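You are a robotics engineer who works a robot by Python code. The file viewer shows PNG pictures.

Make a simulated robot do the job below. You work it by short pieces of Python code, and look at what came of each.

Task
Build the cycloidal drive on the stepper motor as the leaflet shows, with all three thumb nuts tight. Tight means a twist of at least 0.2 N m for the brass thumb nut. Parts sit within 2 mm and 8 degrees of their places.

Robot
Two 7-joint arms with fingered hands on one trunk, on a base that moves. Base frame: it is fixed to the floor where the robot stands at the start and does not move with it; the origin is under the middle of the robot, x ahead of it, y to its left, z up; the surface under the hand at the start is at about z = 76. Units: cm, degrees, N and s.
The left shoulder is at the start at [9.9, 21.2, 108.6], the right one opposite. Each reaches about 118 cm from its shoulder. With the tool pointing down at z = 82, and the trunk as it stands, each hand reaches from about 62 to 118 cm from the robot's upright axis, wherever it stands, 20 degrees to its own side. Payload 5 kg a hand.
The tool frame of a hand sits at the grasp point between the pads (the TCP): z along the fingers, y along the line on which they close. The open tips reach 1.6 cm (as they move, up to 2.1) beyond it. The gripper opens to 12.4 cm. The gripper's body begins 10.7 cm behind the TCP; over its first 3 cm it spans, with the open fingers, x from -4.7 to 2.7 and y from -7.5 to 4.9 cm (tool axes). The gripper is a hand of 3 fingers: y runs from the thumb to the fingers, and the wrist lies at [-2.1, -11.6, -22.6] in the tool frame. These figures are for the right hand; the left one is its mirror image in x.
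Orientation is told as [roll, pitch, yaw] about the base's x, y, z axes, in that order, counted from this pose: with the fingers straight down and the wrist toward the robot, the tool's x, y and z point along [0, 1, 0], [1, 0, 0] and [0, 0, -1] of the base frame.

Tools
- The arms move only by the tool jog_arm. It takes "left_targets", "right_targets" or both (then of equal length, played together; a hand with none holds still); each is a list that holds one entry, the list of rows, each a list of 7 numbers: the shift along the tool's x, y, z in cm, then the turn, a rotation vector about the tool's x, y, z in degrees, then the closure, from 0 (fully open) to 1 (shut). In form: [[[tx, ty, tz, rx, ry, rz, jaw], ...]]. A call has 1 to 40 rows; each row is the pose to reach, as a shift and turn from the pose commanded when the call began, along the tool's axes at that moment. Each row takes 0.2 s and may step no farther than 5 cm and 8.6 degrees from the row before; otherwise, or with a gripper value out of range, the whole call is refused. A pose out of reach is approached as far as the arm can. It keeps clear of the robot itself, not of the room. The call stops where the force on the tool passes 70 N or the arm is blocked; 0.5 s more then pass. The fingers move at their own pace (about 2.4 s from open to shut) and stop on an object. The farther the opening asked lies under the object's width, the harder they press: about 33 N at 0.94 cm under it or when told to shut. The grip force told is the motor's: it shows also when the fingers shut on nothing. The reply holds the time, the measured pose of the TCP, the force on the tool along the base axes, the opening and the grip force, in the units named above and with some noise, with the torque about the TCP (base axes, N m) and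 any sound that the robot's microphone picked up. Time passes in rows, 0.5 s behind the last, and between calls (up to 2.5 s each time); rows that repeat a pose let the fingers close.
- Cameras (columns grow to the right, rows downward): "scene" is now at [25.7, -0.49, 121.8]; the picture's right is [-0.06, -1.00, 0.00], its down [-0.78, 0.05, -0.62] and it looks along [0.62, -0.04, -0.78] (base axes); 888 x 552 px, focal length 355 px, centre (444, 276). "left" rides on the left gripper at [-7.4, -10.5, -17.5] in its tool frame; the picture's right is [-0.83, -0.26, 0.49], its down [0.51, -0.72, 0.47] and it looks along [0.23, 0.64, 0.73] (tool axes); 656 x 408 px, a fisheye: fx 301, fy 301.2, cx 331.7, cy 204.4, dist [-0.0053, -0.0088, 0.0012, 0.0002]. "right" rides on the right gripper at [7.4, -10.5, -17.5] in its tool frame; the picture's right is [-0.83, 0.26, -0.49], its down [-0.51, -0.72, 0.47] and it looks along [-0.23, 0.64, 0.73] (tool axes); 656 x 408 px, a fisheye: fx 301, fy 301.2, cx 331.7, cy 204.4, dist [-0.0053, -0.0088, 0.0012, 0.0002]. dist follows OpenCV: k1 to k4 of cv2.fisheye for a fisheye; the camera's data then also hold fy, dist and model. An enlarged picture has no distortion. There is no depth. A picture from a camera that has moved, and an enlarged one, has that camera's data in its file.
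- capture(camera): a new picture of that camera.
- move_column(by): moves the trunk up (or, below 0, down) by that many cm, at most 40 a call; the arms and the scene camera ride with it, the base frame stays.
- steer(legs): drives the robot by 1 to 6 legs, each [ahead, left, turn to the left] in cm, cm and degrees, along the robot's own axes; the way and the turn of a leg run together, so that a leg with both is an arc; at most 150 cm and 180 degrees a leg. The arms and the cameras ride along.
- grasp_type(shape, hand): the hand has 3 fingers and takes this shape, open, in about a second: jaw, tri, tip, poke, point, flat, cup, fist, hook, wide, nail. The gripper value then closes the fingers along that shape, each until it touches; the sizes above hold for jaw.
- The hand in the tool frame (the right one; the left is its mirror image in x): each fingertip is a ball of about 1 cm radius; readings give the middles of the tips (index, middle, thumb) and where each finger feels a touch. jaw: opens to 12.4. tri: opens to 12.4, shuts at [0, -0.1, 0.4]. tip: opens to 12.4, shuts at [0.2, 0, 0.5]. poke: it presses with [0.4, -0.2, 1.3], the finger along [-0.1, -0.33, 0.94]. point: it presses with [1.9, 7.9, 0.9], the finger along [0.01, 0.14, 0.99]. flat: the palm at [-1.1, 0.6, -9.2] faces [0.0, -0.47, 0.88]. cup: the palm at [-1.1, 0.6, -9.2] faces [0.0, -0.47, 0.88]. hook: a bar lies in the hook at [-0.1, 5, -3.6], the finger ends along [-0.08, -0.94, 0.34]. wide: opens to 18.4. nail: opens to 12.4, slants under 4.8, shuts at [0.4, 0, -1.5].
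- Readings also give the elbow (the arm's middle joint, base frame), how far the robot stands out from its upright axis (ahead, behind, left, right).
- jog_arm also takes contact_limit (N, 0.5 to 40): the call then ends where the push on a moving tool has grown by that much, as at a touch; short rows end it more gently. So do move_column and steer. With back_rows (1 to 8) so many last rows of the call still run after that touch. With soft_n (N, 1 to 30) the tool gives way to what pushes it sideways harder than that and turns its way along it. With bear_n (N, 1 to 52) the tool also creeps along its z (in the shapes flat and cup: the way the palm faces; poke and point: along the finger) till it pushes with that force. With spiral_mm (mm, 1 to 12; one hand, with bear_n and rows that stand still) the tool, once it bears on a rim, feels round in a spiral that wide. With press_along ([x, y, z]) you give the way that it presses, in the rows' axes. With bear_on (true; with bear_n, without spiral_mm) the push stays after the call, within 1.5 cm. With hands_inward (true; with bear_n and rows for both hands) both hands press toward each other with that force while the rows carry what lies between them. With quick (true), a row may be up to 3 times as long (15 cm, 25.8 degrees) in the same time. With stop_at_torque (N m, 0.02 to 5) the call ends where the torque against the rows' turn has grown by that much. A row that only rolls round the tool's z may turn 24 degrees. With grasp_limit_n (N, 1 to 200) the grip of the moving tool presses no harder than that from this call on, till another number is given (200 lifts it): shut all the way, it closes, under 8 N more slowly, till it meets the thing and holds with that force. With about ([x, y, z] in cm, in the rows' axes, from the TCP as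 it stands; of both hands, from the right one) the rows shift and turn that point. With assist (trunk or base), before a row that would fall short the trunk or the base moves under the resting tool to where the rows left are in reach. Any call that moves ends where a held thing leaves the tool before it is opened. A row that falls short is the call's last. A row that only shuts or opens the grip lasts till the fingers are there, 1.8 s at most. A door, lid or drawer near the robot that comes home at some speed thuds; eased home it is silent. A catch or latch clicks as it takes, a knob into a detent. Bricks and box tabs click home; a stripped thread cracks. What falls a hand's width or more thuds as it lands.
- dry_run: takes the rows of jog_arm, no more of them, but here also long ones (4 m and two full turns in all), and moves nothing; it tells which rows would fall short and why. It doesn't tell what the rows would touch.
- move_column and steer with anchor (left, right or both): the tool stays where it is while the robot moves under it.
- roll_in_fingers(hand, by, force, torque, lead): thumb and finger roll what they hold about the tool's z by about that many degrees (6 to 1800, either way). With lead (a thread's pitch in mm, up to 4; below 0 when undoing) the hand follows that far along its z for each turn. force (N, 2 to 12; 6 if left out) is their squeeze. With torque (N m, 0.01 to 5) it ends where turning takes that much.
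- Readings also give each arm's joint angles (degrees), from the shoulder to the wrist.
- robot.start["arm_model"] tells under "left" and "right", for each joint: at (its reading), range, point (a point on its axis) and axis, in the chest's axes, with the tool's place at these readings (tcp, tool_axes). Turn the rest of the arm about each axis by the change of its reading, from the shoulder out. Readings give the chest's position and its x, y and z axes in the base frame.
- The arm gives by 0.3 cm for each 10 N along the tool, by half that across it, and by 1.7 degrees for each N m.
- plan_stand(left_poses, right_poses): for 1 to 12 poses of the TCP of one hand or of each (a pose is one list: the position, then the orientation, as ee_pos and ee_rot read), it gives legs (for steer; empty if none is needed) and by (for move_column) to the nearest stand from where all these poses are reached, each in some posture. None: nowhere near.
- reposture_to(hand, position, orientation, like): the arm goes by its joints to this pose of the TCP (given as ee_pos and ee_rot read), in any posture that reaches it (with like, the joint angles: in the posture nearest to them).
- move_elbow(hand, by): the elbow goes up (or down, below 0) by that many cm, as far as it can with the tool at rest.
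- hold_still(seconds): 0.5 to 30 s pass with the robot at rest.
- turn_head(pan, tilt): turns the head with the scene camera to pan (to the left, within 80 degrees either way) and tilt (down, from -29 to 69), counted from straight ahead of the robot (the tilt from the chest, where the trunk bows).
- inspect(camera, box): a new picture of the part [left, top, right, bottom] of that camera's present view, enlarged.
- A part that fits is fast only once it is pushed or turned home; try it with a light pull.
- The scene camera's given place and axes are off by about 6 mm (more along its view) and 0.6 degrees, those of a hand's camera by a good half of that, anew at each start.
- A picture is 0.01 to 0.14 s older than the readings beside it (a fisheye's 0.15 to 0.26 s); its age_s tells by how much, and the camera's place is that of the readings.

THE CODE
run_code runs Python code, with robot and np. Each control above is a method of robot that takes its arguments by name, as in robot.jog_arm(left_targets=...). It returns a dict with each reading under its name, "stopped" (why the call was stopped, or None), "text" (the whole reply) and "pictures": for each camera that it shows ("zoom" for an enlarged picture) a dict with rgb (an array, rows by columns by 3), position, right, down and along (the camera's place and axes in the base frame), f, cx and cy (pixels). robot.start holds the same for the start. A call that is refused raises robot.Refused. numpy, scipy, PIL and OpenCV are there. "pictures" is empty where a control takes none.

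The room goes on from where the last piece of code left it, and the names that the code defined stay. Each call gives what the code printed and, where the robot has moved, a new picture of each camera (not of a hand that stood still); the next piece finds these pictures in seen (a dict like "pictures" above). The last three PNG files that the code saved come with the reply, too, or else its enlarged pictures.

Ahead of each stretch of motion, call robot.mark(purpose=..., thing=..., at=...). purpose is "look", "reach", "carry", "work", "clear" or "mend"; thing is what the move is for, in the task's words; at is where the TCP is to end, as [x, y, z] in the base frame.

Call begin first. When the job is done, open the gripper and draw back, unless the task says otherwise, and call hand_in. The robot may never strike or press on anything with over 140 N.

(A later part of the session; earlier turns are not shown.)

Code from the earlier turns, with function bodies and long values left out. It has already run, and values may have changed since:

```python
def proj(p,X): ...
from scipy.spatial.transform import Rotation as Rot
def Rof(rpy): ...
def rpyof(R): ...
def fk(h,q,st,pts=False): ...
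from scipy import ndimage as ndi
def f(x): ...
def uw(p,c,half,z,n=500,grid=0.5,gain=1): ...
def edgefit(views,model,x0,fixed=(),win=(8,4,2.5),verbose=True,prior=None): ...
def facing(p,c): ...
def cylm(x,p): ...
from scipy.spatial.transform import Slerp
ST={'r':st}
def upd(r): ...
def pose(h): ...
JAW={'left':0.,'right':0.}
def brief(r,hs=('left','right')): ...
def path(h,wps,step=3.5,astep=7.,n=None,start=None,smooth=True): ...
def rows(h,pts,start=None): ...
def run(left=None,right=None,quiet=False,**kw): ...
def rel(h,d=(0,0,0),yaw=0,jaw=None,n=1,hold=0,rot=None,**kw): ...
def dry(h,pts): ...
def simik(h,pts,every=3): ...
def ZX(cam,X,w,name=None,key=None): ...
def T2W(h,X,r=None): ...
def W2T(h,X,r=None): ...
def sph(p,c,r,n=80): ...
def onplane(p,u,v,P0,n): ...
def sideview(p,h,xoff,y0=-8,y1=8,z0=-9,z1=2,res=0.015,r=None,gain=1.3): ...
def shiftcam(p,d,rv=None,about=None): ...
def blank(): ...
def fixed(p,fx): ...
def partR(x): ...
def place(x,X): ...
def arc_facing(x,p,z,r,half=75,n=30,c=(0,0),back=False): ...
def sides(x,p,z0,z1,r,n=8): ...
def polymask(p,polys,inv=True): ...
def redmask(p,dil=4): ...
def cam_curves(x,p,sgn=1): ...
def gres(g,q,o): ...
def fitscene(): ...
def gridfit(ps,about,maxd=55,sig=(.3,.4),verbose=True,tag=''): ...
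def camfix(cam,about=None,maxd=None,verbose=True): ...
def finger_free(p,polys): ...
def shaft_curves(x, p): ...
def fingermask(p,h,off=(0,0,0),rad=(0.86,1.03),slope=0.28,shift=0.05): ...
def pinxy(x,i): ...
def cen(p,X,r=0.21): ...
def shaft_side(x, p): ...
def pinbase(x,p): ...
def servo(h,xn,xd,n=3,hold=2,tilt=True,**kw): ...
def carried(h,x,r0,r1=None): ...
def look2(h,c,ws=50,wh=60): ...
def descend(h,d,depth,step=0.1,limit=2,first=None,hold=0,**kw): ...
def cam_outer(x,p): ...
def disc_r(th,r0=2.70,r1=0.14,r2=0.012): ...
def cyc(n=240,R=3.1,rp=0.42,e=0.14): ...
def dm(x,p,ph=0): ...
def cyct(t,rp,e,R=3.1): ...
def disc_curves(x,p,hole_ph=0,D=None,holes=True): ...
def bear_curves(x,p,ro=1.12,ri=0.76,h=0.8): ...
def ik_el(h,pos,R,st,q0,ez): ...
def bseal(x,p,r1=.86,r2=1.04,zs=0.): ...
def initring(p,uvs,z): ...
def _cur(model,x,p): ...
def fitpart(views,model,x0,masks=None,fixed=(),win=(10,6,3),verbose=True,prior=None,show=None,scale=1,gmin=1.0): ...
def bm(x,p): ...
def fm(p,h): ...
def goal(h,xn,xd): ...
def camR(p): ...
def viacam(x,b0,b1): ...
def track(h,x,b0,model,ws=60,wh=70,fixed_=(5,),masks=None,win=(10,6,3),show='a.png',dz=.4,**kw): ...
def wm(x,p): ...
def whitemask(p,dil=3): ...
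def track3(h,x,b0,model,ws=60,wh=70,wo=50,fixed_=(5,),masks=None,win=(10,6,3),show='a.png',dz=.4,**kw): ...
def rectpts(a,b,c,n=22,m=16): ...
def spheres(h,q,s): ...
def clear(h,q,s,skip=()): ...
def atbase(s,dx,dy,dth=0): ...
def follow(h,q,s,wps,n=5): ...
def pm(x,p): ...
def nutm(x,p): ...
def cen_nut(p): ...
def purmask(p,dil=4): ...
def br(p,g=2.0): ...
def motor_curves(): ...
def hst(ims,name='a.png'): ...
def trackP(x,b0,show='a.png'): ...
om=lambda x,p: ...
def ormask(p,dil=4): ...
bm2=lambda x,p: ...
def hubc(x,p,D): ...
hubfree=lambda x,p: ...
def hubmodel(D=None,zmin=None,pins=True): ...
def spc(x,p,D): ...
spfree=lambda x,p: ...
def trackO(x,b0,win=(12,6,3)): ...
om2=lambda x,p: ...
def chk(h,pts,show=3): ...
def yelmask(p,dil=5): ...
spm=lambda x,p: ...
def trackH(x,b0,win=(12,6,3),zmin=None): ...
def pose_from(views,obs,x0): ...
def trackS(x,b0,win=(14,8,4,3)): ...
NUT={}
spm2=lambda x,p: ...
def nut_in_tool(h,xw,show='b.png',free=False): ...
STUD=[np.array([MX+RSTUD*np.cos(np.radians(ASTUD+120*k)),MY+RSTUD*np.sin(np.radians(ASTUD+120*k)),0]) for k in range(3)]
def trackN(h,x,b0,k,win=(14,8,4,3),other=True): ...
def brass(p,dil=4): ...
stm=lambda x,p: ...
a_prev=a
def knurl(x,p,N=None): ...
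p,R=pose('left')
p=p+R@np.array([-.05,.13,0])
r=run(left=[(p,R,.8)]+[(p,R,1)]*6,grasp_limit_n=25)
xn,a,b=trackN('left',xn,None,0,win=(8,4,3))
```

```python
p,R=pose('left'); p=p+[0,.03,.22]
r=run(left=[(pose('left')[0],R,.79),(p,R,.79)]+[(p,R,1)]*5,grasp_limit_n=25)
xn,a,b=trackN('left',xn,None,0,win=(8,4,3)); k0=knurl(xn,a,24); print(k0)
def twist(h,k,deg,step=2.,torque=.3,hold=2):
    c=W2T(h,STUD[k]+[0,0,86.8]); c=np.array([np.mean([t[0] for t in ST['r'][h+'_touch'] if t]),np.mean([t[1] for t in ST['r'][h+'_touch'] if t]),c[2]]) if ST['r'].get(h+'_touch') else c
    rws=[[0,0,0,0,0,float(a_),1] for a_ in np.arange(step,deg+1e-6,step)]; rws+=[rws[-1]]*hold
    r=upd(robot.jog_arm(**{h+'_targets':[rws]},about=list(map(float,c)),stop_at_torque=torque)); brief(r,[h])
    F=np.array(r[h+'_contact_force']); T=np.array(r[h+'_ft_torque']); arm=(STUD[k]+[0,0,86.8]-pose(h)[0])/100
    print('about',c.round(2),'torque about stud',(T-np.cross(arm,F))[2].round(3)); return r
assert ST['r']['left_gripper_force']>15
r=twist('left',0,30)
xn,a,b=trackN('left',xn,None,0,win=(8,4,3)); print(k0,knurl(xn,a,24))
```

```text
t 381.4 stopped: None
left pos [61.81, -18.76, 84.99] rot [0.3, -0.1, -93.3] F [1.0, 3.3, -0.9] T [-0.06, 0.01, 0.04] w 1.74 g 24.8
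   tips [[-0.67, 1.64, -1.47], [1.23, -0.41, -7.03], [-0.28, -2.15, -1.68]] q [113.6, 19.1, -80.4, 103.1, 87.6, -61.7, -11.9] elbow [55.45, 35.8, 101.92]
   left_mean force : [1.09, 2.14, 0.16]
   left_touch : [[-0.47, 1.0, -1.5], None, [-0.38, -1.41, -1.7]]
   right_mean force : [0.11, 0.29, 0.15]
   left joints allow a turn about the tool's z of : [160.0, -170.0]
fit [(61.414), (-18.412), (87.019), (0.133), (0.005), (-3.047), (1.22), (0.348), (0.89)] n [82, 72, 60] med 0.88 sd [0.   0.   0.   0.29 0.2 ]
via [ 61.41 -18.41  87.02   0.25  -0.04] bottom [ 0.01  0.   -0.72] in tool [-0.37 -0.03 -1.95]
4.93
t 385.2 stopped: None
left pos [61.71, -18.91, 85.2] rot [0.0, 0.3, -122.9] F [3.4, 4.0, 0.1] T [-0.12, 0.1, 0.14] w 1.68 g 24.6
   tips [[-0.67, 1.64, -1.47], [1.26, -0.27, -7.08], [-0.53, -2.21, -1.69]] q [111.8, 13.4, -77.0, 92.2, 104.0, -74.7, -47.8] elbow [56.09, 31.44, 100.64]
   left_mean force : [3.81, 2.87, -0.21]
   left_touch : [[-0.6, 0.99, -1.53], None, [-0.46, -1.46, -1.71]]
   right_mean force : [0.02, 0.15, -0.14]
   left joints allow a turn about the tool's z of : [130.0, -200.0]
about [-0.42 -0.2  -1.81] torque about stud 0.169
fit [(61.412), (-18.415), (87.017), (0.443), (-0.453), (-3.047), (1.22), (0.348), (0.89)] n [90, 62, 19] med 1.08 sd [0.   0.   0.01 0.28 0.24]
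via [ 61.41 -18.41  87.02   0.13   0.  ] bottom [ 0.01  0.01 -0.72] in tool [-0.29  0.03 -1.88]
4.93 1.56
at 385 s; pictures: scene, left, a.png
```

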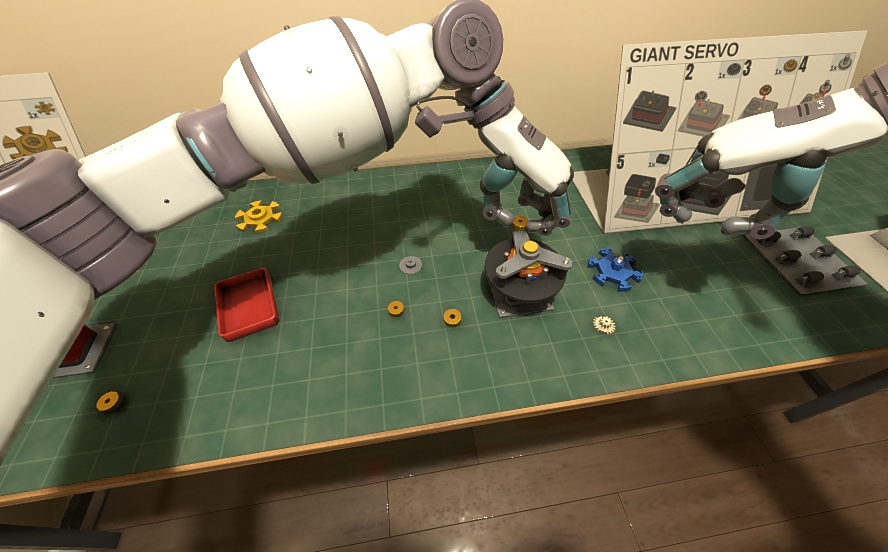

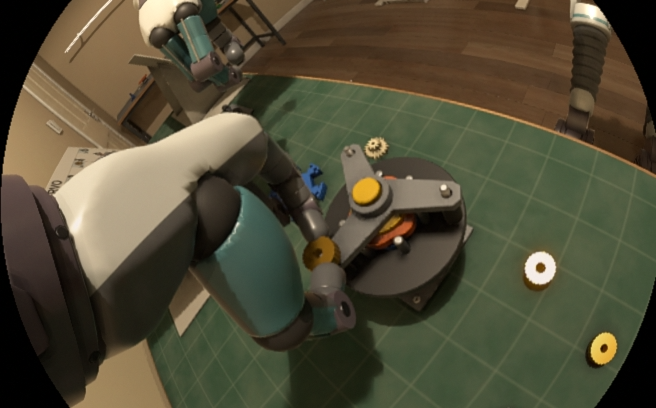

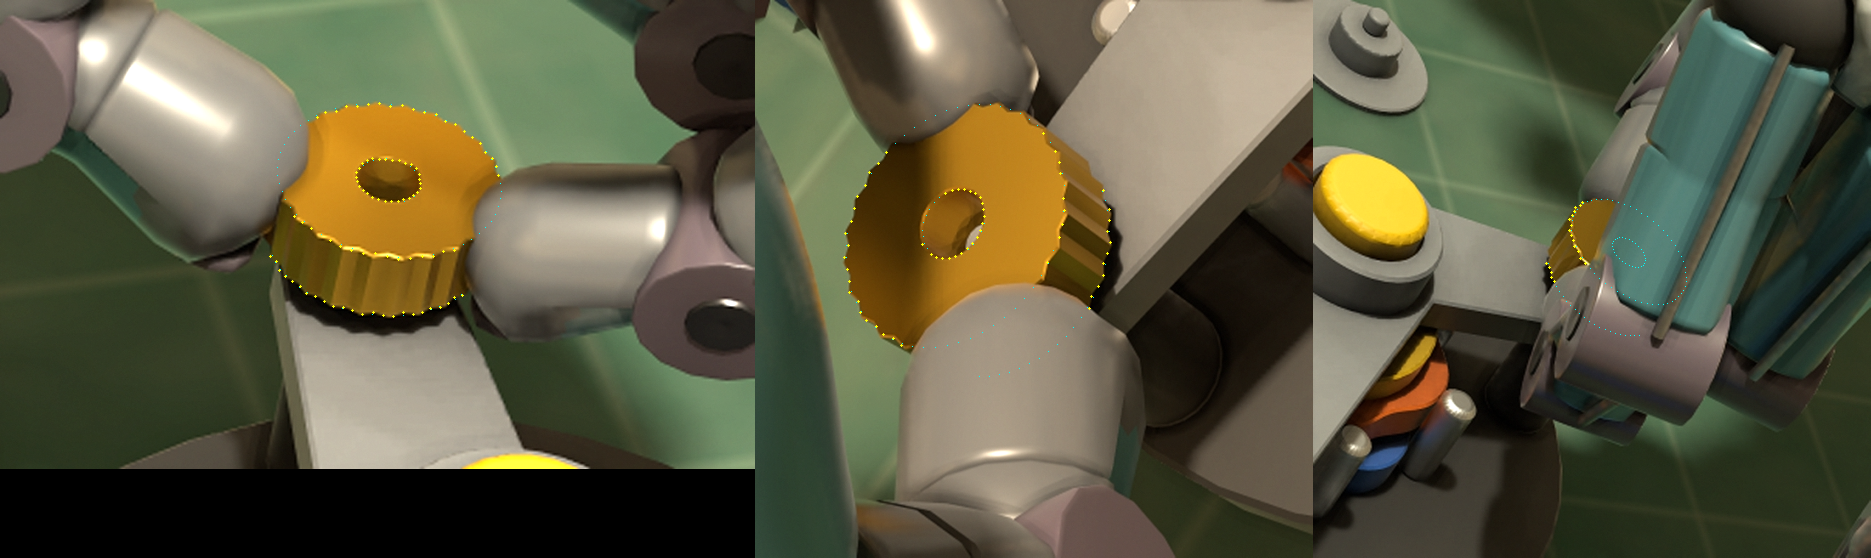

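```python
k0=knurl(xn,a,24); kb0=knurl(xn,b,24)
r=twist('left',0,6,torque=.15)
xn,a,b=trackN('left',xn,None,0,win=(8,4,3),other=False); print(k0,knurl(xn,a,24),kb0,knurl(xn,b,24))
```

```text
t 386.3 stopped: None
left pos [61.65, -18.77, 85.19] rot [0.2, 0.0, -129.2] F [-2.4, 4.3, -1.4] T [-0.14, -0.01, 0.09] w 1.64 g 25.4
   tips [[-0.67, 1.64, -1.47], [1.26, -0.27, -7.08], [-0.61, -2.26, -1.65]] q [112.4, 12.2, -77.1, 90.3, 106.9, -77.6, -54.2] elbow [56.29, 30.49, 101.02]
   left_mean force : [-2.41, 4.66, -0.54]
   left_touch : [[-0.52, 0.96, -1.5], None, [-0.37, -1.35, -1.72]]
   right_mean force : [-0.01, -0.49, 0.03]
   left joints allow a turn about the tool's z of : [130.0, -210.0]
about [-0.53 -0.24 -1.6 ] torque about stud 0.092
fit [(61.411), (-18.419), (87.024), (0.162), (-1.066), (-3.047), (1.22), (0.348), (0.89)] n [83, 62] med 1.01 sd [0.   0.   0.01 0.33 0.42]
via [ 61.41 -18.42  87.02   0.44  -0.45] bottom [ 0.03 -0.   -0.72] in tool [-0.12  0.12 -1.76]
1.56 1.76 1.28 1.11
at 386 s; pictures: scene, left, a.png
```

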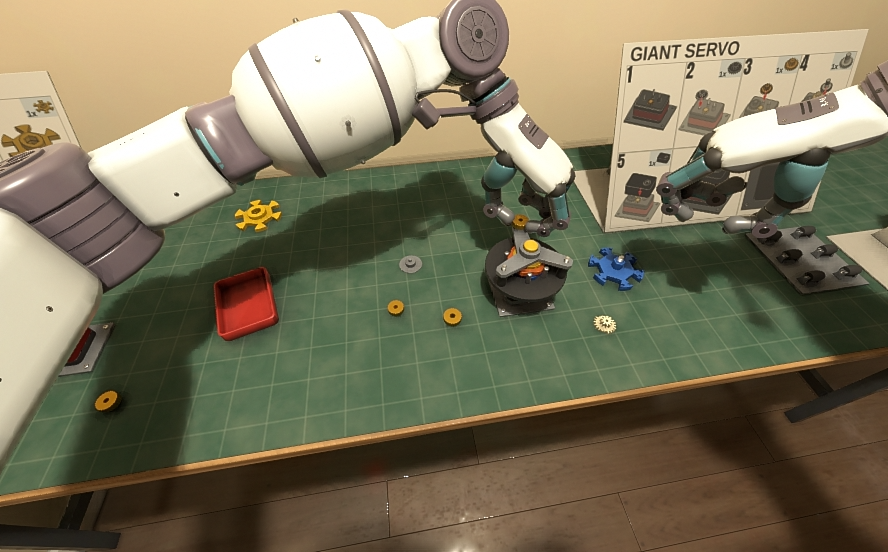

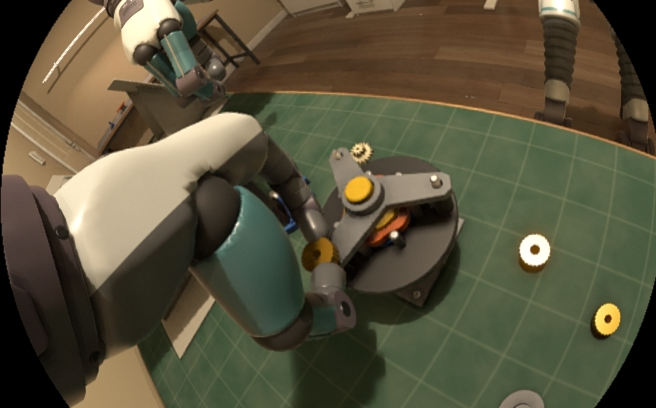

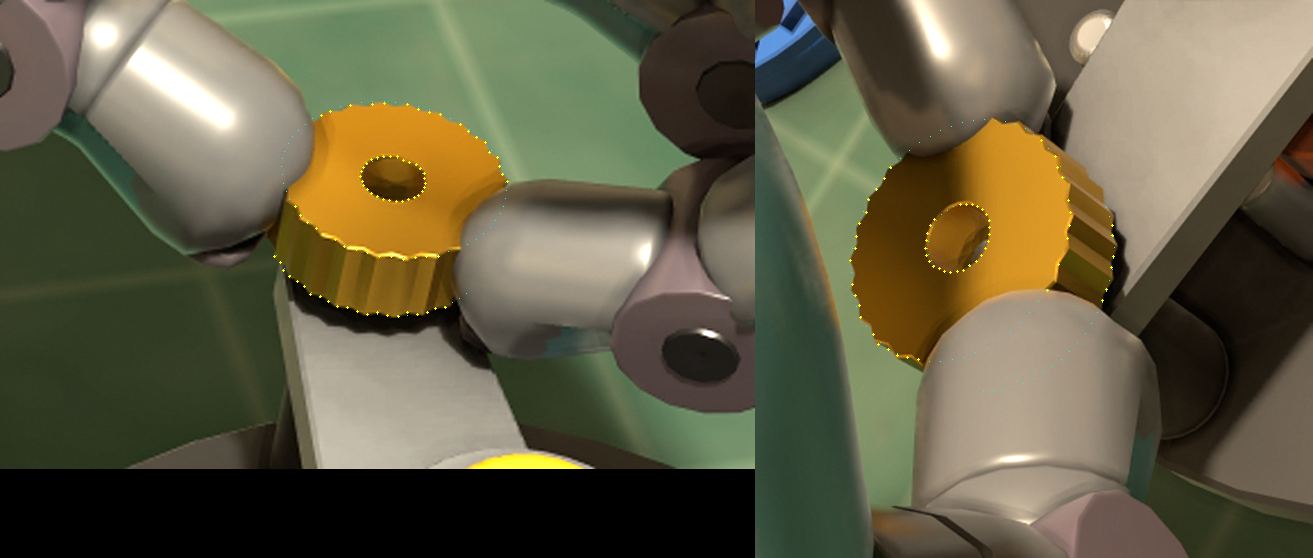

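```python
def regrip(h,k,yaw,ztcp,off,openj=.74,grip=200):
    p,R=pose(h); R2=Rof([0,0,yaw]); c=STUD[k].copy()
    n=int(np.ceil(np.degrees(Rot.from_matrix(R2@R.T).magnitude())/8)); sl=Slerp([0,1],Rot.from_matrix(np.array([R,R2])))
    o0=R.T@(c+[0,0,p[2]]-p); o0[2]=0; o1=np.r_[off,0]
    pts=[(p,R,openj)]
    for i in range(1,n+1):
        Ri=sl(i/n).as_matrix(); oi=o0+(o1-o0)*i/n; q_=c-Ri@oi; q_[2]=p[2]+(ztcp-p[2])*i/n; pts.append((q_,Ri,openj))
    pts+=[(pts[-1][0],R2,openj)]+[(pts[-1][0],R2,1)]*5
    return run(**{h:pts},grasp_limit_n=grip)
robot.mark(purpose='work',thing='first brass thumb nut',at=[61.8,-18.5,85.15])
r=regrip('left',0,-78,85.12,[-.42,-.22])
xn,a,b=trackN('left',xn,None,0,win=(8,4,3),other=False); k0=(knurl(xn,a,24),knurl(xn,b,24)); print(k0)
```

```text
t 392.1 stopped: None
left pos [61.7, -18.8, 85.18] rot [0.3, 0.1, -78.3] F [-2.9, 1.5, -0.1] T [-0.05, -0.06, 0.02] w 1.52 g 33.1
   tips [[-0.55, 1.5, -1.47], [1.16, -0.35, -6.97], [-0.29, -2.3, -1.55]] q [115.2, 20.2, -82.6, 107.8, 76.1, -60.1, 9.8] elbow [55.19, 36.67, 103.32]
   left_mean force : [-1.01, 0.95, -0.07]
   left_touch : [[-0.36, 0.91, -1.49], None, [-0.3, -1.55, -1.61]]
   right_mean force : [0.08, -0.19, 0.18]
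   left joints allow a turn about the tool's z of : [180.0, -180.0]
fit [(61.416), (-18.416), (87.018), (1.041), (0.287), (-3.047), (1.22), (0.348), (0.89)] n [79, 73] med 0.83 sd [0.01 0.01 0.01 0.36 0.25]
via [ 61.41 -18.42  87.02   0.16  -1.07] bottom [ 0.    0.02 -0.72] in tool [-0.18 -0.17 -1.76]
(2.19, 2.29)
at 392 s; pictures: scene, left, a.png
```

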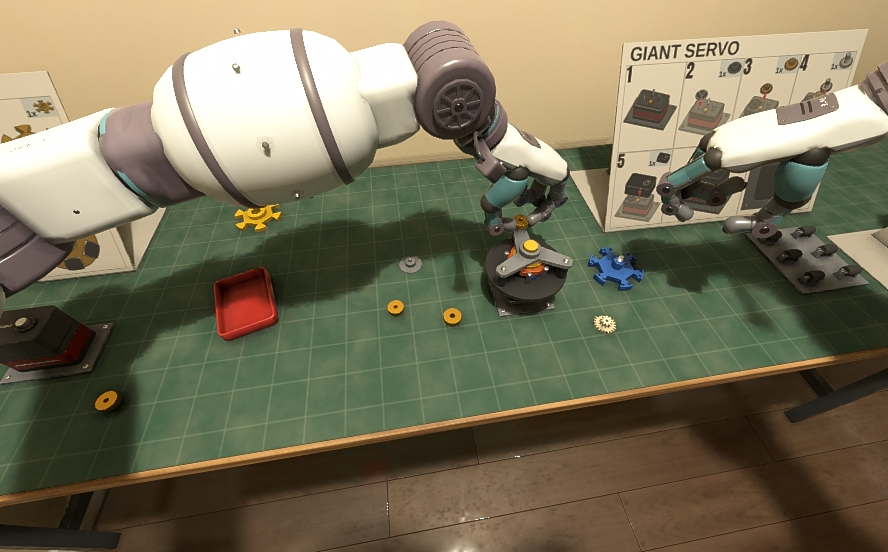

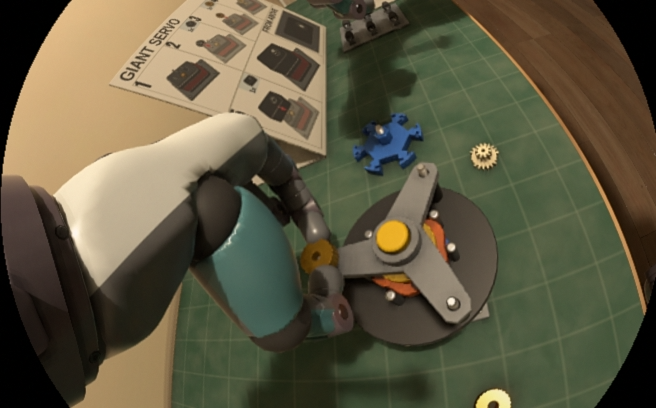

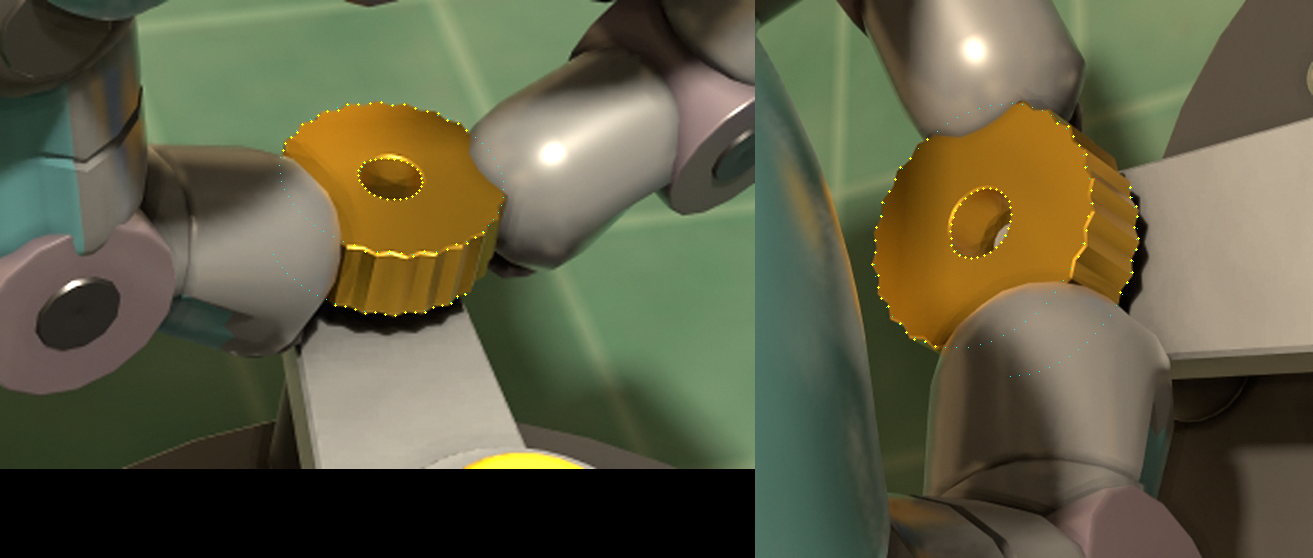

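```python
r=twist('left',0,40,step=5,torque=.3,hold=0)
xn,a,b=trackN('left',xn,None,0,win=(8,4,3),other=False); print(k0,(knurl(xn,a,24),knurl(xn,b,24)))
```

```text
t 394.9 stopped: None
left pos [60.88, -18.54, 85.12] rot [0.1, 0.5, -118.2] F [-14.1, 8.5, 0.1] T [-0.16, -0.18, 0.11] w 1.24 g 33.0
   tips [[-0.64, 1.17, -1.59], [1.2, -0.37, -7.12], [-0.59, -2.16, -1.62]] q [113.0, 15.0, -78.8, 95.1, 102.8, -70.9, -42.2] elbow [55.88, 32.19, 101.33]
   left_touch : [[-0.48, 0.61, -1.62], None, [-0.38, -1.49, -1.74]]
   left joints allow a turn about the tool's z of : [140.0, -220.0]
about [-0.33 -0.32 -1.62] torque about stud 0.047
fit [(61.42), (-18.424), (87.016), (0.476), (-0.462), (-3.047), (1.22), (0.348), (0.89)] n [77, 50] med 0.89 sd [0.   0.   0.01 0.32 0.33]
via [ 61.42 -18.42  87.02   1.04   0.29] bottom [ 0.02 -0.   -0.72] in tool [ 0.66 -0.1  -1.87]
(2.19, 2.29) (1.6, 0.23)
at 395 s; pictures: scene, left, a.png
```

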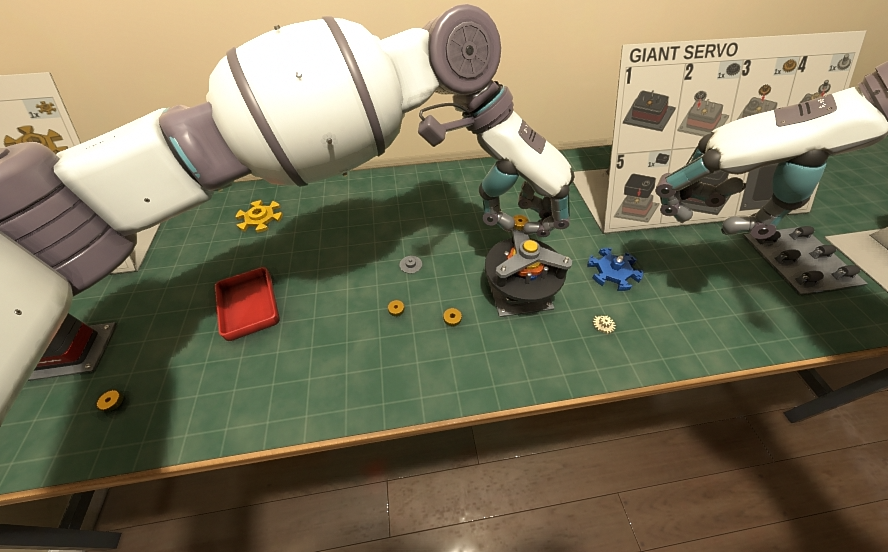

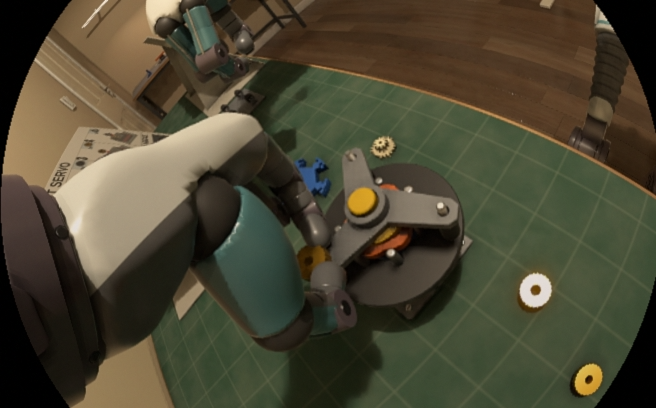

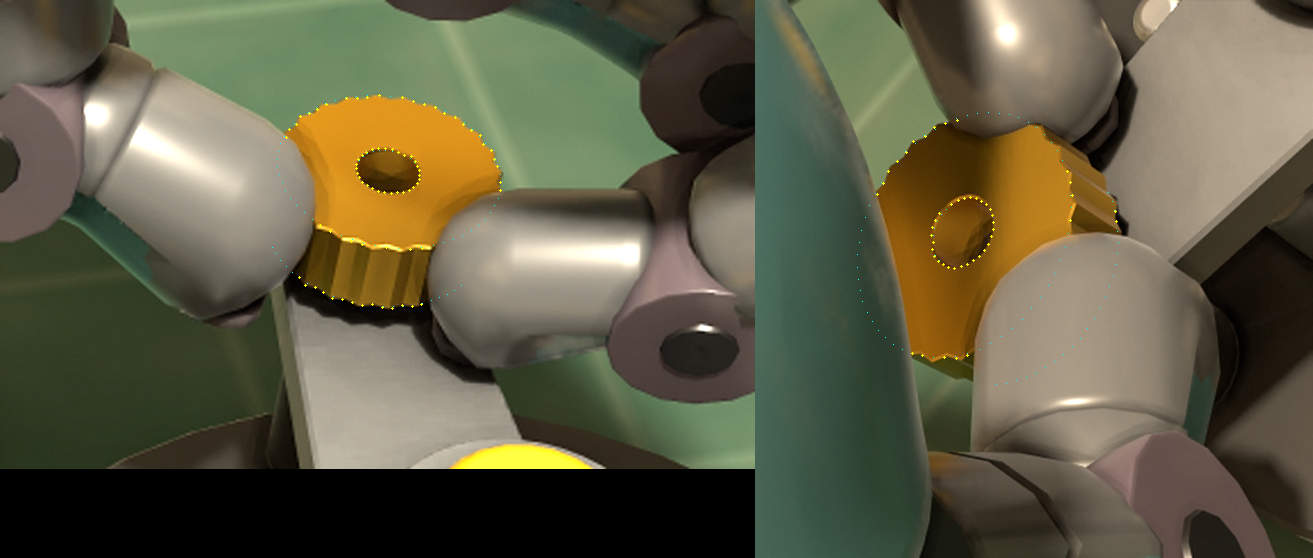

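```python
s=ST['r']
NUT['A'][6:]=[1.22,.348,.89]; NUT['D'][6:]=[1.22,.348,.89]
print(s['right_elbow'],s['right_joint angles'])
for yw in (-60,-75,-90):
    q,c,e=follow('left',s['left_joint angles'],s,[((61,-15,91),-110),((55,20,90),(yw-110)/2),((50.5,39,82),yw),((50.8,40.8,75.6),yw)]); print('L',yw,q.round(0),c,e,fk('left',q,s,True)[2][3].round(0))
    for y2 in (-50,-65):
        q2,c,e=follow('left',q,s,[((51,38,86),yw),((53,0,92),y2),((53.6,-22.4,86),y2)]); print('   S2',y2,q2.round(0),c,e,fk('left',q2,s,True)[2][3].round(0))
for ez in (None,110):
  q0=s['right_joint angles'] if ez is None else ik_el('right',*pose('right'),s,s['right_joint angles'],ez)[0]
  for yw in (55,70,90):
    q,c,e=follow('right',q0,s,[((52,-20,93),(yw+52)/2),((56,-2,88),yw),((56.9,2,75.6),yw)]); print('R',ez,yw,q.round(0),c,e,fk('right',q,s,True)[2][3].round(0))
    for y2 in (45,60):
        q2,c,e=follow('right',q,s,[((56,0,88),yw),((54,-13.5,86),y2)]); print('   S1',y2,q2.round(0),c,e,fk('right',q2,s,True)[2][3].round(0))
```

```text
[8.18, -64.07, 95.07] [19.9, 68.9, 33.9, 128.8, 98.1, -81.8, -21.7]
L -60 [ 98.  95. -82. 126. 105. -42. -41.] (1.6, 'hand-box') 0.0 [  9.  72. 111.]
   S2 -50 [114.  13. -83. 120.  52. -78.  56.] (2.6, 'hand-box') 0.0 [ 56.  31. 102.]
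   S2 -65 [114.  15. -83. 118.  60. -69.  39.] (2.6, 'hand-box') 0.0 [ 56.  33. 102.]
L -75 [ 97.  92. -80. 122. 114. -51. -59.] (0.9, 'hand-box') 0.0 [ 12.  72. 110.]
   S2 -50 [113.  13. -83. 120.  52. -79.  56.] (1.9, 'hand-box') 0.0 [ 56.  31. 101.]
   S2 -65 [114.  15. -82. 118.  60. -70.  39.] (1.9, 'hand-box') 0.0 [ 56.  32. 102.]
L -90 [ 96.  88. -77. 118. 118. -61. -73.] (0.2, 'hand-box') 0.0 [ 14.  71. 109.]
   S2 -50 [113.  13. -82. 120.  52. -79.  56.] (1.3, 'hand-box') 0.0 [ 56.  31. 101.]
   S2 -65 [113.  15. -82. 118.  60. -70.  39.] (1.3, 'hand-box') 0.0 [ 56.  32. 102.]
R None 55 [-37. 141.  51. 130.  46. -33.  60.] (5.0, 'hand-table') 0.0 [ 47. -47. 121.]
   S1 45 [-11. 119.  37. 140.  68. -35.  40.] (5.1, 'hand-motor') 0.0 [ 29. -60. 126.]
   S1 60 [-10. 120.  34. 136.  89. -29.   8.] (5.1, 'hand-motor') 0.0 [ 29. -59. 127.]
R None 70 [-33. 144.  46. 126.  63. -21.  34.] (4.9, 'hand-motor') 0.0 [ 47. -45. 124.]
   S1 45 [-12. 118.  37. 140.  68. -35.  40.] (5.1, 'hand-motor') 0.0 [ 29. -60. 126.]
   S1 60 [ -9. 120.  33. 136.  89. -28.   8.] (5.1, 'hand-motor') 0.0 [ 30. -59. 127.]
R None 90 [-31. 147.  43. 121. 118. -17. -34.] (5.0, 'hand-table') 0.0 [ 48. -43. 125.]
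   S1 45 [ -5. 124.  28. 140.  65. -29.  46.] (5.1, 'hand-motor') 0.0 [ 30. -58. 130.]
   S1 60 [  4. 141.  12. 136. 114.  -4.  -9.] (5.1, 'hand-motor') 0.0 [ 32. -48. 141.]
R 110 55 [-63. 133.  80. 130.  54. -51.  38.] (5.0, 'hand-table') 0.0 [ 44. -52. 105.]
   S1 45 [-53. 109.  84. 140.  70. -54.  30.] (5.1, 'hand-motor') 0.0 [ 28. -63. 111.]
   S1 60 [-53. 109.  84. 136.  84. -50.   6.] (5.1, 'hand-motor') 0.0 [ 28. -63. 111.]
R 110 70 [-61. 132.  79. 126.  69. -44.  14.] (4.9, 'hand-motor') 0.0 [ 44. -52. 106.]
   S1 45 [-53. 109.  84. 140.  70. -54.  30.] (5.1, 'hand-motor') 0.0 [ 28. -63. 111.]
   S1 60 [-52. 109.  83. 136.  84. -50.   6.] (5.1, 'hand-motor') 0.0 [ 28. -63. 111.]
R 110 90 [-60. 134.  79. 121.  92. -44. -20.] (5.0, 'hand-table') 0.0 [ 45. -51. 107.]
   S1 45 [-52. 109.  83. 140.  70. -53.  30.] (5.1, 'hand-motor') 0.0 [ 28. -63. 111.]
   S1 60 [-51. 109.  82. 136.  84. -49.   6.] (5.1, 'hand-motor') 0.0 [ 28. -63. 112.]
at 395 s; pictures: none, as the robot has not moved
```

```python
p,R=pose('left')
robot.mark(purpose='clear',thing='first brass thumb nut',at=list(map(float,p+[0,0,3])))
r=run(left=[(p,R,.74),(p+[0,0,.1],R,.73),(p+[0,0,1],R,.73),(p+[0,0,2.6],R,.73)],quiet=True); print(r['left_ee_pos'],r['left_contact_force'])
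RN=Rof([0,0,-82]); tN=np.r_[NUT['A'][:2],0]-RN@np.array([-.42,-.25,0])
pL=path('left',[((60.5,-13,90),[0,0,-104],.73),((57.8,-1,86),RN,.73),(tN+[0,-.2,80],RN,.73),(tN+[0,0,77.2],RN,.73)],step=3.3)
chk('left',pL,0)
robot.mark(purpose='reach',thing='second brass thumb nut',at=list(map(float,tN+[0,0,77.2])))
r=run(left=pL+[pL[-1]]*2)
x,e,a,b=nut_in_tool('left',NUT['A'])
fs=camfix('scene',verbose=False); fx=camfix('right',verbose=False); c=STUD[0]+[0,0,86.6]
vs=[fixed(ZX('scene',c,55),fs),fixed(ZX('right',c,55),fx)]
xN0=fitpart(vs,nutm,xn,[brass(v) for v in vs],fixed=(5,6,7,8),win=(6,3),show='a.png'); print(knurl(xN0,vs[0],24))
```

```text
[61.43, -18.76, 87.55] [0.3, 0.2, -0.3]
min (6.6, 'hand-table') 11
t 400.4 stopped: None
left pos [56.82, 1.57, 77.31] rot [-0.1, 0.0, -82.1] F [0.2, -0.6, -0.2] T [-0.05, 0.0, 0.01] w 3.38 g 0.1
   tips [[-0.4, 2.6, -1.4], [1.34, -0.5, -5.67], [-0.31, -2.76, -1.7]] q [106.5, 46.1, -83.1, 123.6, 79.6, -54.8, -6.4] elbow [44.09, 55.76, 99.54]
   left_mean force : [0.12, -0.09, -0.18]
   right_mean force : [0.23, -0.13, 0.0]
   left joints allow a turn about the tool's z of : [180.0, -150.0]
fit [(56.668), (2.076), (77.387), (0.0), (0.0), (0.0), (1.22), (0.348), (0.89)] n [109, 70] med 1.27 sd [0. 0.]
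nut in tool [-0.04 -0.13 -0.08] raw [-0.08 -0.52 -0.08]
fit [(61.405), (-18.411), (87.02), (0.04), (-0.282), (-3.047), (1.22), (0.348), (0.89)] n [112, 114] med 0.76 sd [0.   0.   0.   0.22 0.21]
1.65
at 400 s; pictures: scene, left, b.png, a.png
```

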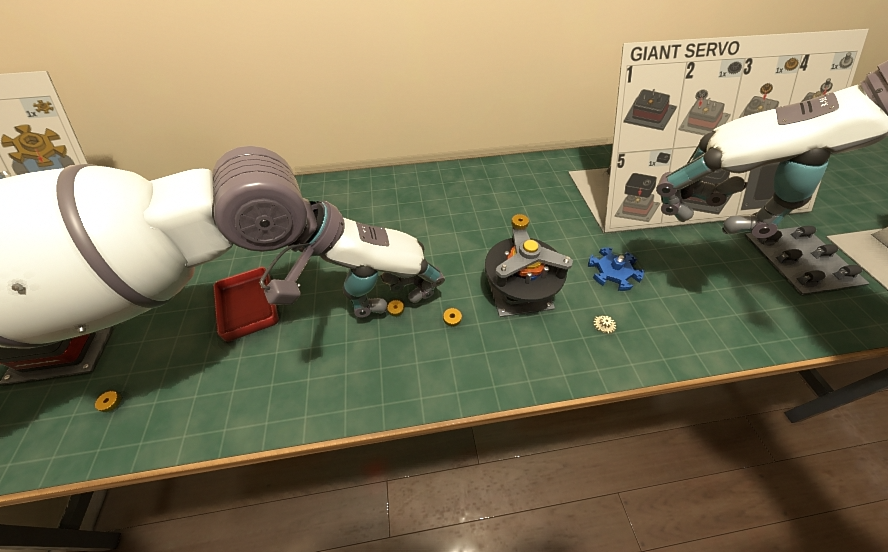

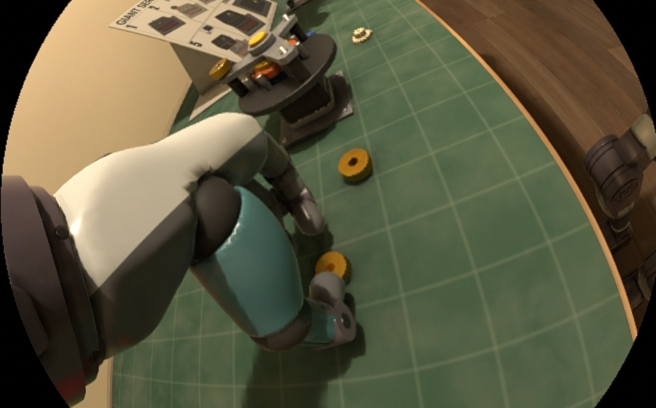

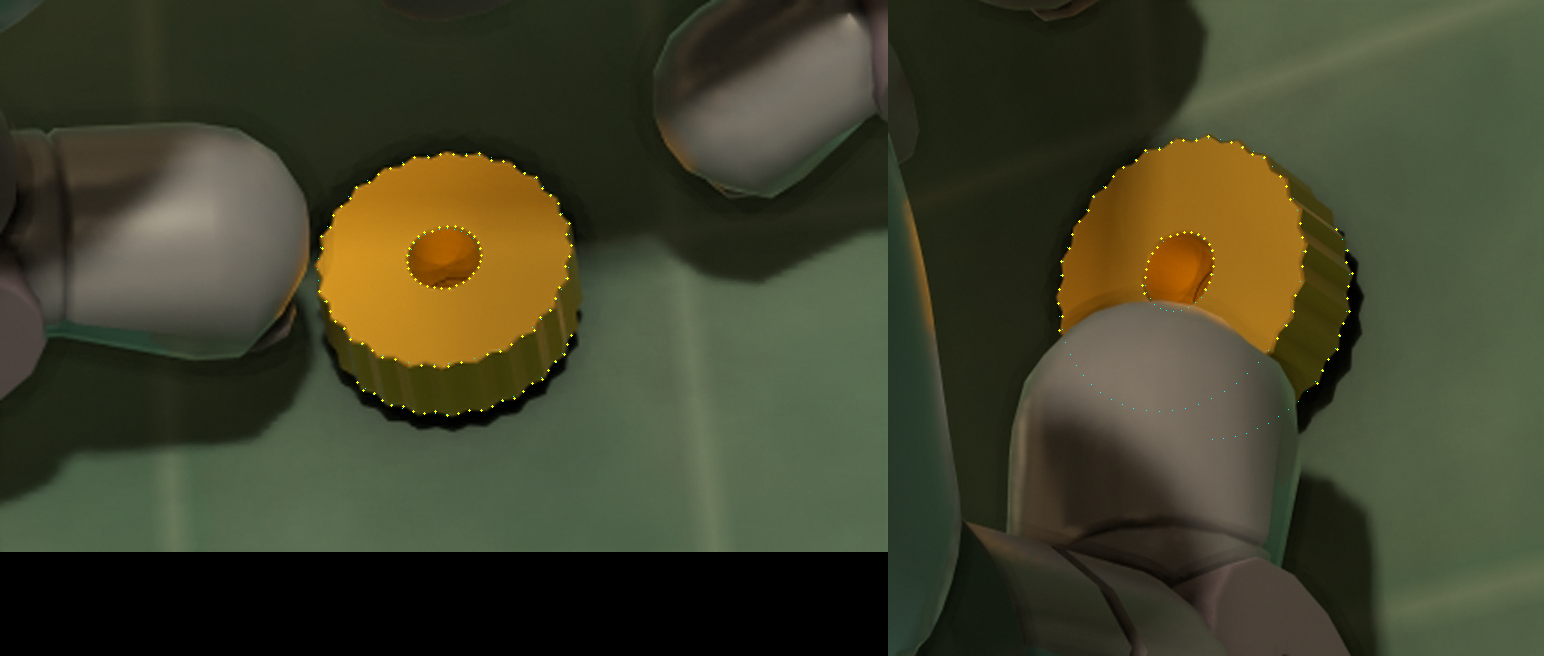

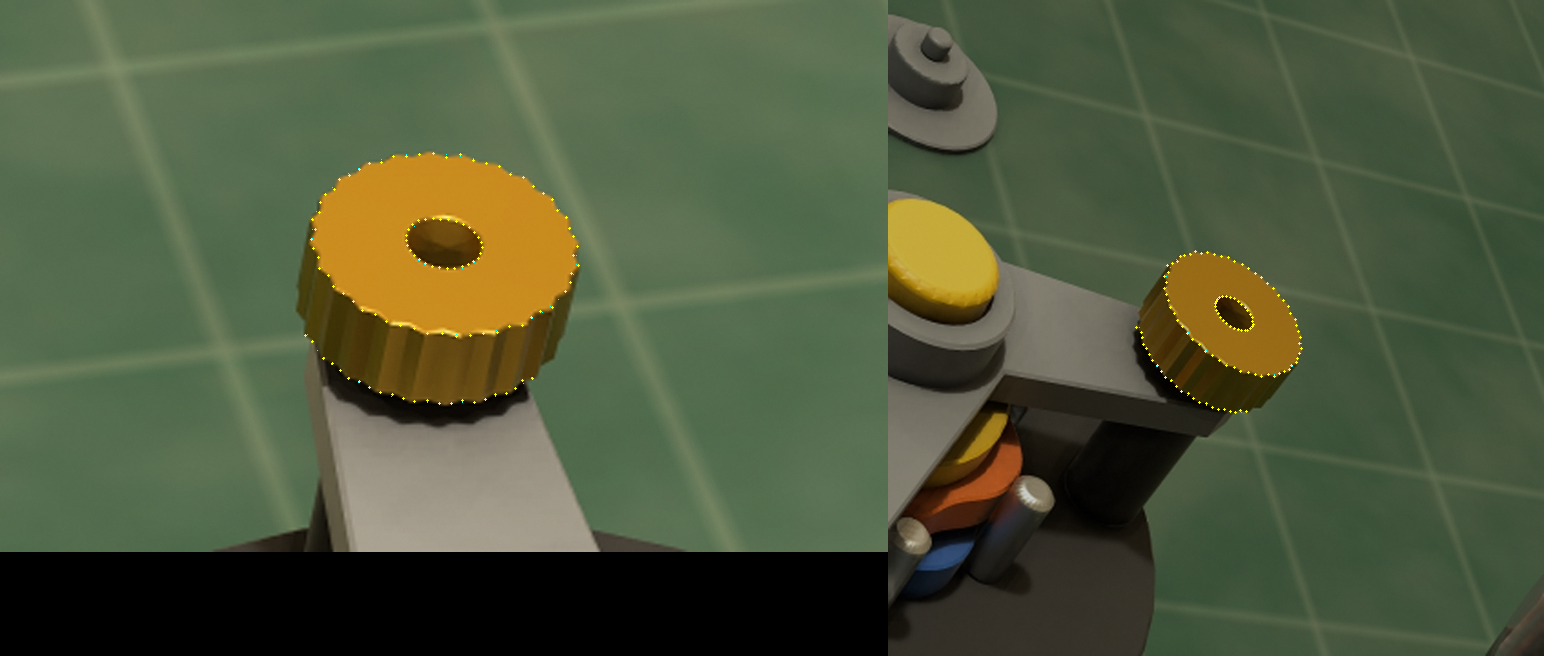

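```python
def pick_nut(key,e,name):
    p,R=pose('left'); d=R@np.array([e[0]+.22,e[1]-.12,0])*.8; h0=e[2]+1.9
    r=run(left=[(p+d-[0,0,z],R,.73) for z in (.3,h0-1,h0-.55,h0-.25,h0-.1,h0,h0+.1,h0+.2)],contact_limit=2,quiet=True); print(r['left_ee_pos'],r['stopped'])
    x,e,a,b=nut_in_tool('left',NUT[key])
    assert abs(e[0]+.22)<.35 and abs(e[1]-.1)<.42 and e[2]<-1.65
    p,R=pose('left'); p=p+R@np.array([e[0]+.22,e[1]-.08,0])*.5+[0,0,.04]
    r=run(left=[(p,R,.75)]+[(p,R,1)]*4,grasp_limit_n=7,quiet=True)
    p,R=pose('left')
    robot.mark(purpose='carry',thing=name,at=list(map(float,p+[0,0,2])))
    r=run(left=[(p+[0,0,z],R,1) for z in (.5,1.3,2,2,2)])
    f=camfix('left',verbose=False); x0=NUT[key].copy(); x0[:3]=T2W('left',[-.22,.05,-1.75])+f[0][:3]
    return nut_in_tool('left',x0,free=True)
xn,e,a,b=pick_nut('A',e,'second brass thumb nut')
```

```text
[57.12, 1.9, 75.55] stopped in row 8 (left hand): the force on the tool changed by as much as was asked; the commanded pose now lies on the row's line, as far along as the tool got
fit [(56.664), (2.078), (77.387), (0.0), (0.0), (0.0), (1.22), (0.348), (0.89)] n [108, 94] med 1.08 sd [0. 0.]
nut in tool [-0.36  0.17 -1.76] raw [-0.43 -0.24 -1.84]
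t 405.9 stopped: None
left pos [57.03, 1.81, 77.52] rot [-0.1, 0.0, -82.1] F [0.2, 0.2, -0.8] T [-0.03, -0.04, 0.01] w 1.89 g 6.6
   tips [[-0.47, 1.79, -1.47], [1.23, -0.27, -7.16], [-0.28, -2.14, -1.56]] q [106.2, 46.4, -82.4, 123.5, 80.1, -55.2, -7.1] elbow [44.0, 55.72, 99.31]
   left_mean force : [0.05, 0.22, -0.34]
   left_touch : [[-0.51, 1.06, -1.51], None, [-0.37, -1.33, -1.54]]
   right_mean force : [-0.07, 0.1, -0.23]
   left joints allow a turn about the tool's z of : [180.0, -150.0]
fit [(56.519), (1.943), (79.351), (0.846), (-1.114), (0.0), (1.22), (0.348), (0.89)] n [93, 72] med 1.14 sd [0.01 0.   0.01 0.41 0.25]
nut in tool [-0.35  0.13 -1.8 ] raw [-0.49 -0.2  -1.83]
at 406 s; pictures: scene, left, b.png
```

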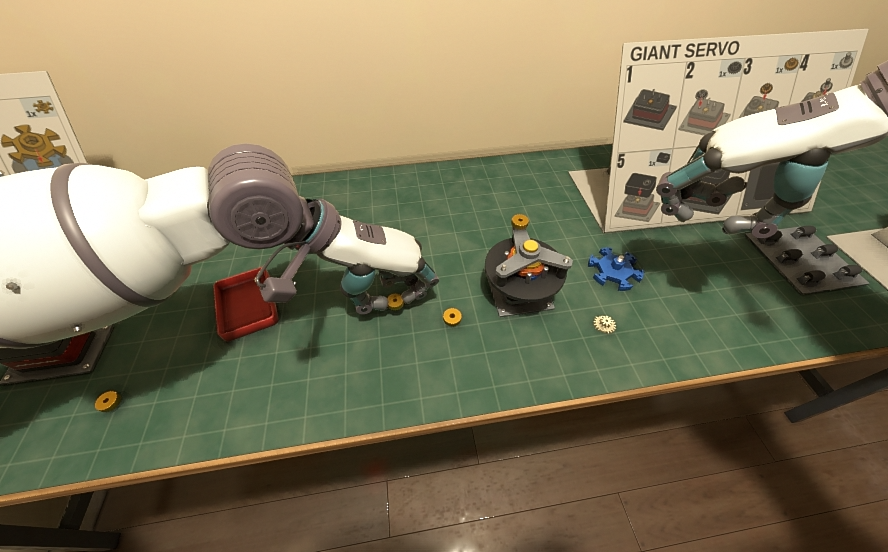

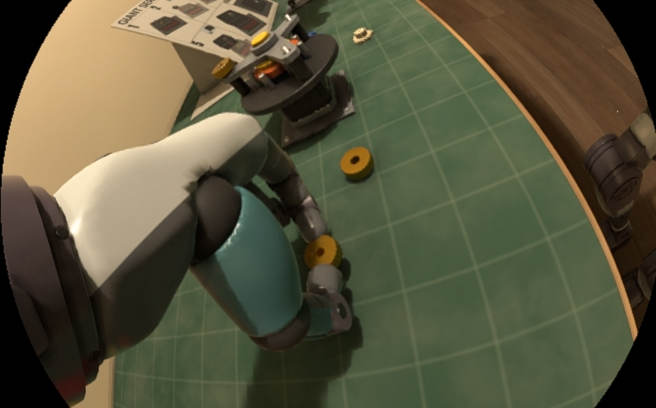

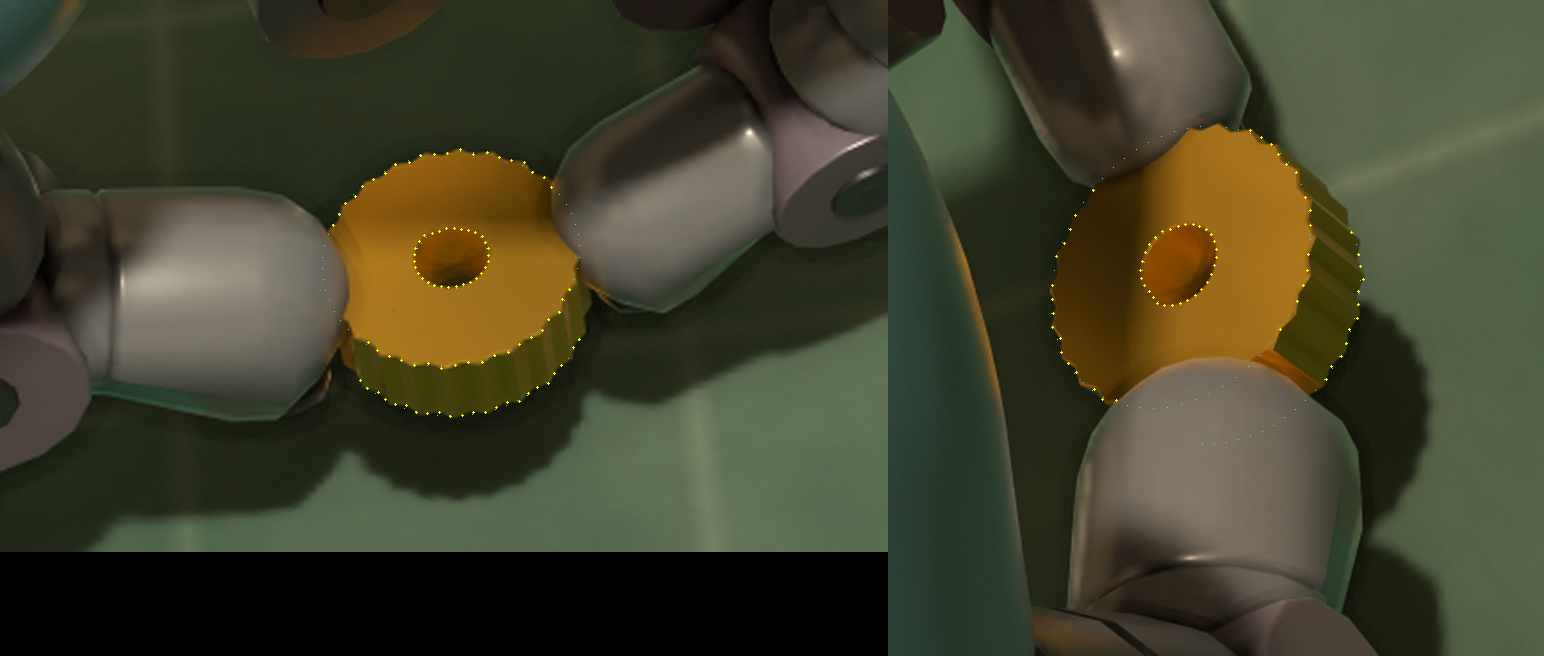

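```python
xd=xn.copy(); xd[:3]=STUD[1]+[0,0,88.45]; xd[3:6]=[0,0,-48]
p2,R2=goal('left',xn,xd); print(p2,rpyof(R2))
p,R=pose('left')
pL=path('left',[(p+[-.2,-.8,6],[0,0,-92]),((55.3,-6,88.6),[0,0,-115]),(p2+[.3,1.6,1.4],R2),(p2+[0,.1,.6],R2),(p2,R2)],step=3.0)
q=chk('left',pL,4)
robot.mark(purpose='carry',thing='second brass thumb nut',at=list(map(float,p2)))
r=run(left=pL+[pL[-1]]*2)
xn,a,b=trackN('left',xn,b,1,other=False)
```

```text
[ 54.08 -13.92  86.61] [  -1.32   -0.68 -130.09]
0 [56.98  1.62 78.95] [107.  46. -82. 123.  83. -56. -10.] 0.0 elbow [ 44.  55. 100.] (8.3, 'hand-table')
4 [55.76 -3.89 87.07] [113.  36. -77. 117. 102. -67. -31.] 0.0 elbow [ 50.  49. 103.] (8.3, 'hand-motor')
8 [ 54.15 -13.47  87.4 ] [113.  20. -77. 105. 110. -76. -47.] 0.0 elbow [ 55.  37. 102.] (6.7, 'hand-motor')
9 [ 54.08 -13.92  86.61] [113.  20. -78. 105. 109. -75. -48.] 0.0 elbow [ 55.  36. 102.] (6.0, 'hand-motor')
min (6.0, 'hand-motor') 10
t 408.4 stopped: None
left pos [54.11, -13.68, 86.61] rot [-1.6, -0.7, -129.6] F [0.2, 0.3, -0.3] T [0.01, -0.01, 0.01] w 1.89 g 6.8
   tips [[-0.47, 1.79, -1.47], [1.23, -0.27, -7.16], [-0.28, -2.14, -1.56]] q [113.1, 20.0, -78.3, 104.9, 109.3, -74.9, -47.4] elbow [55.4, 36.37, 101.59]
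   left_mean force : [0.24, 0.03, -0.49]
   left_touch : [[-0.53, 1.05, -1.5], None, [-0.35, -1.24, -1.62]]
   right_mean force : [-0.04, -0.18, 0.63]
   left joints allow a turn about the tool's z of : [140.0, -190.0]
fit [(53.848), (-13.254), (88.368), (0.607), (-0.184), (-47.787), (1.22), (0.348), (0.89)] n [81, 76] med 1.18 sd [0.   0.   0.01 0.32 0.33]
via [ 53.85 -13.22  88.4    0.18   0.29] bottom [-0.03  0.21  0.63] in tool [-0.26  0.2  -1.78]
at 408 s; pictures: scene, left, a.png
```

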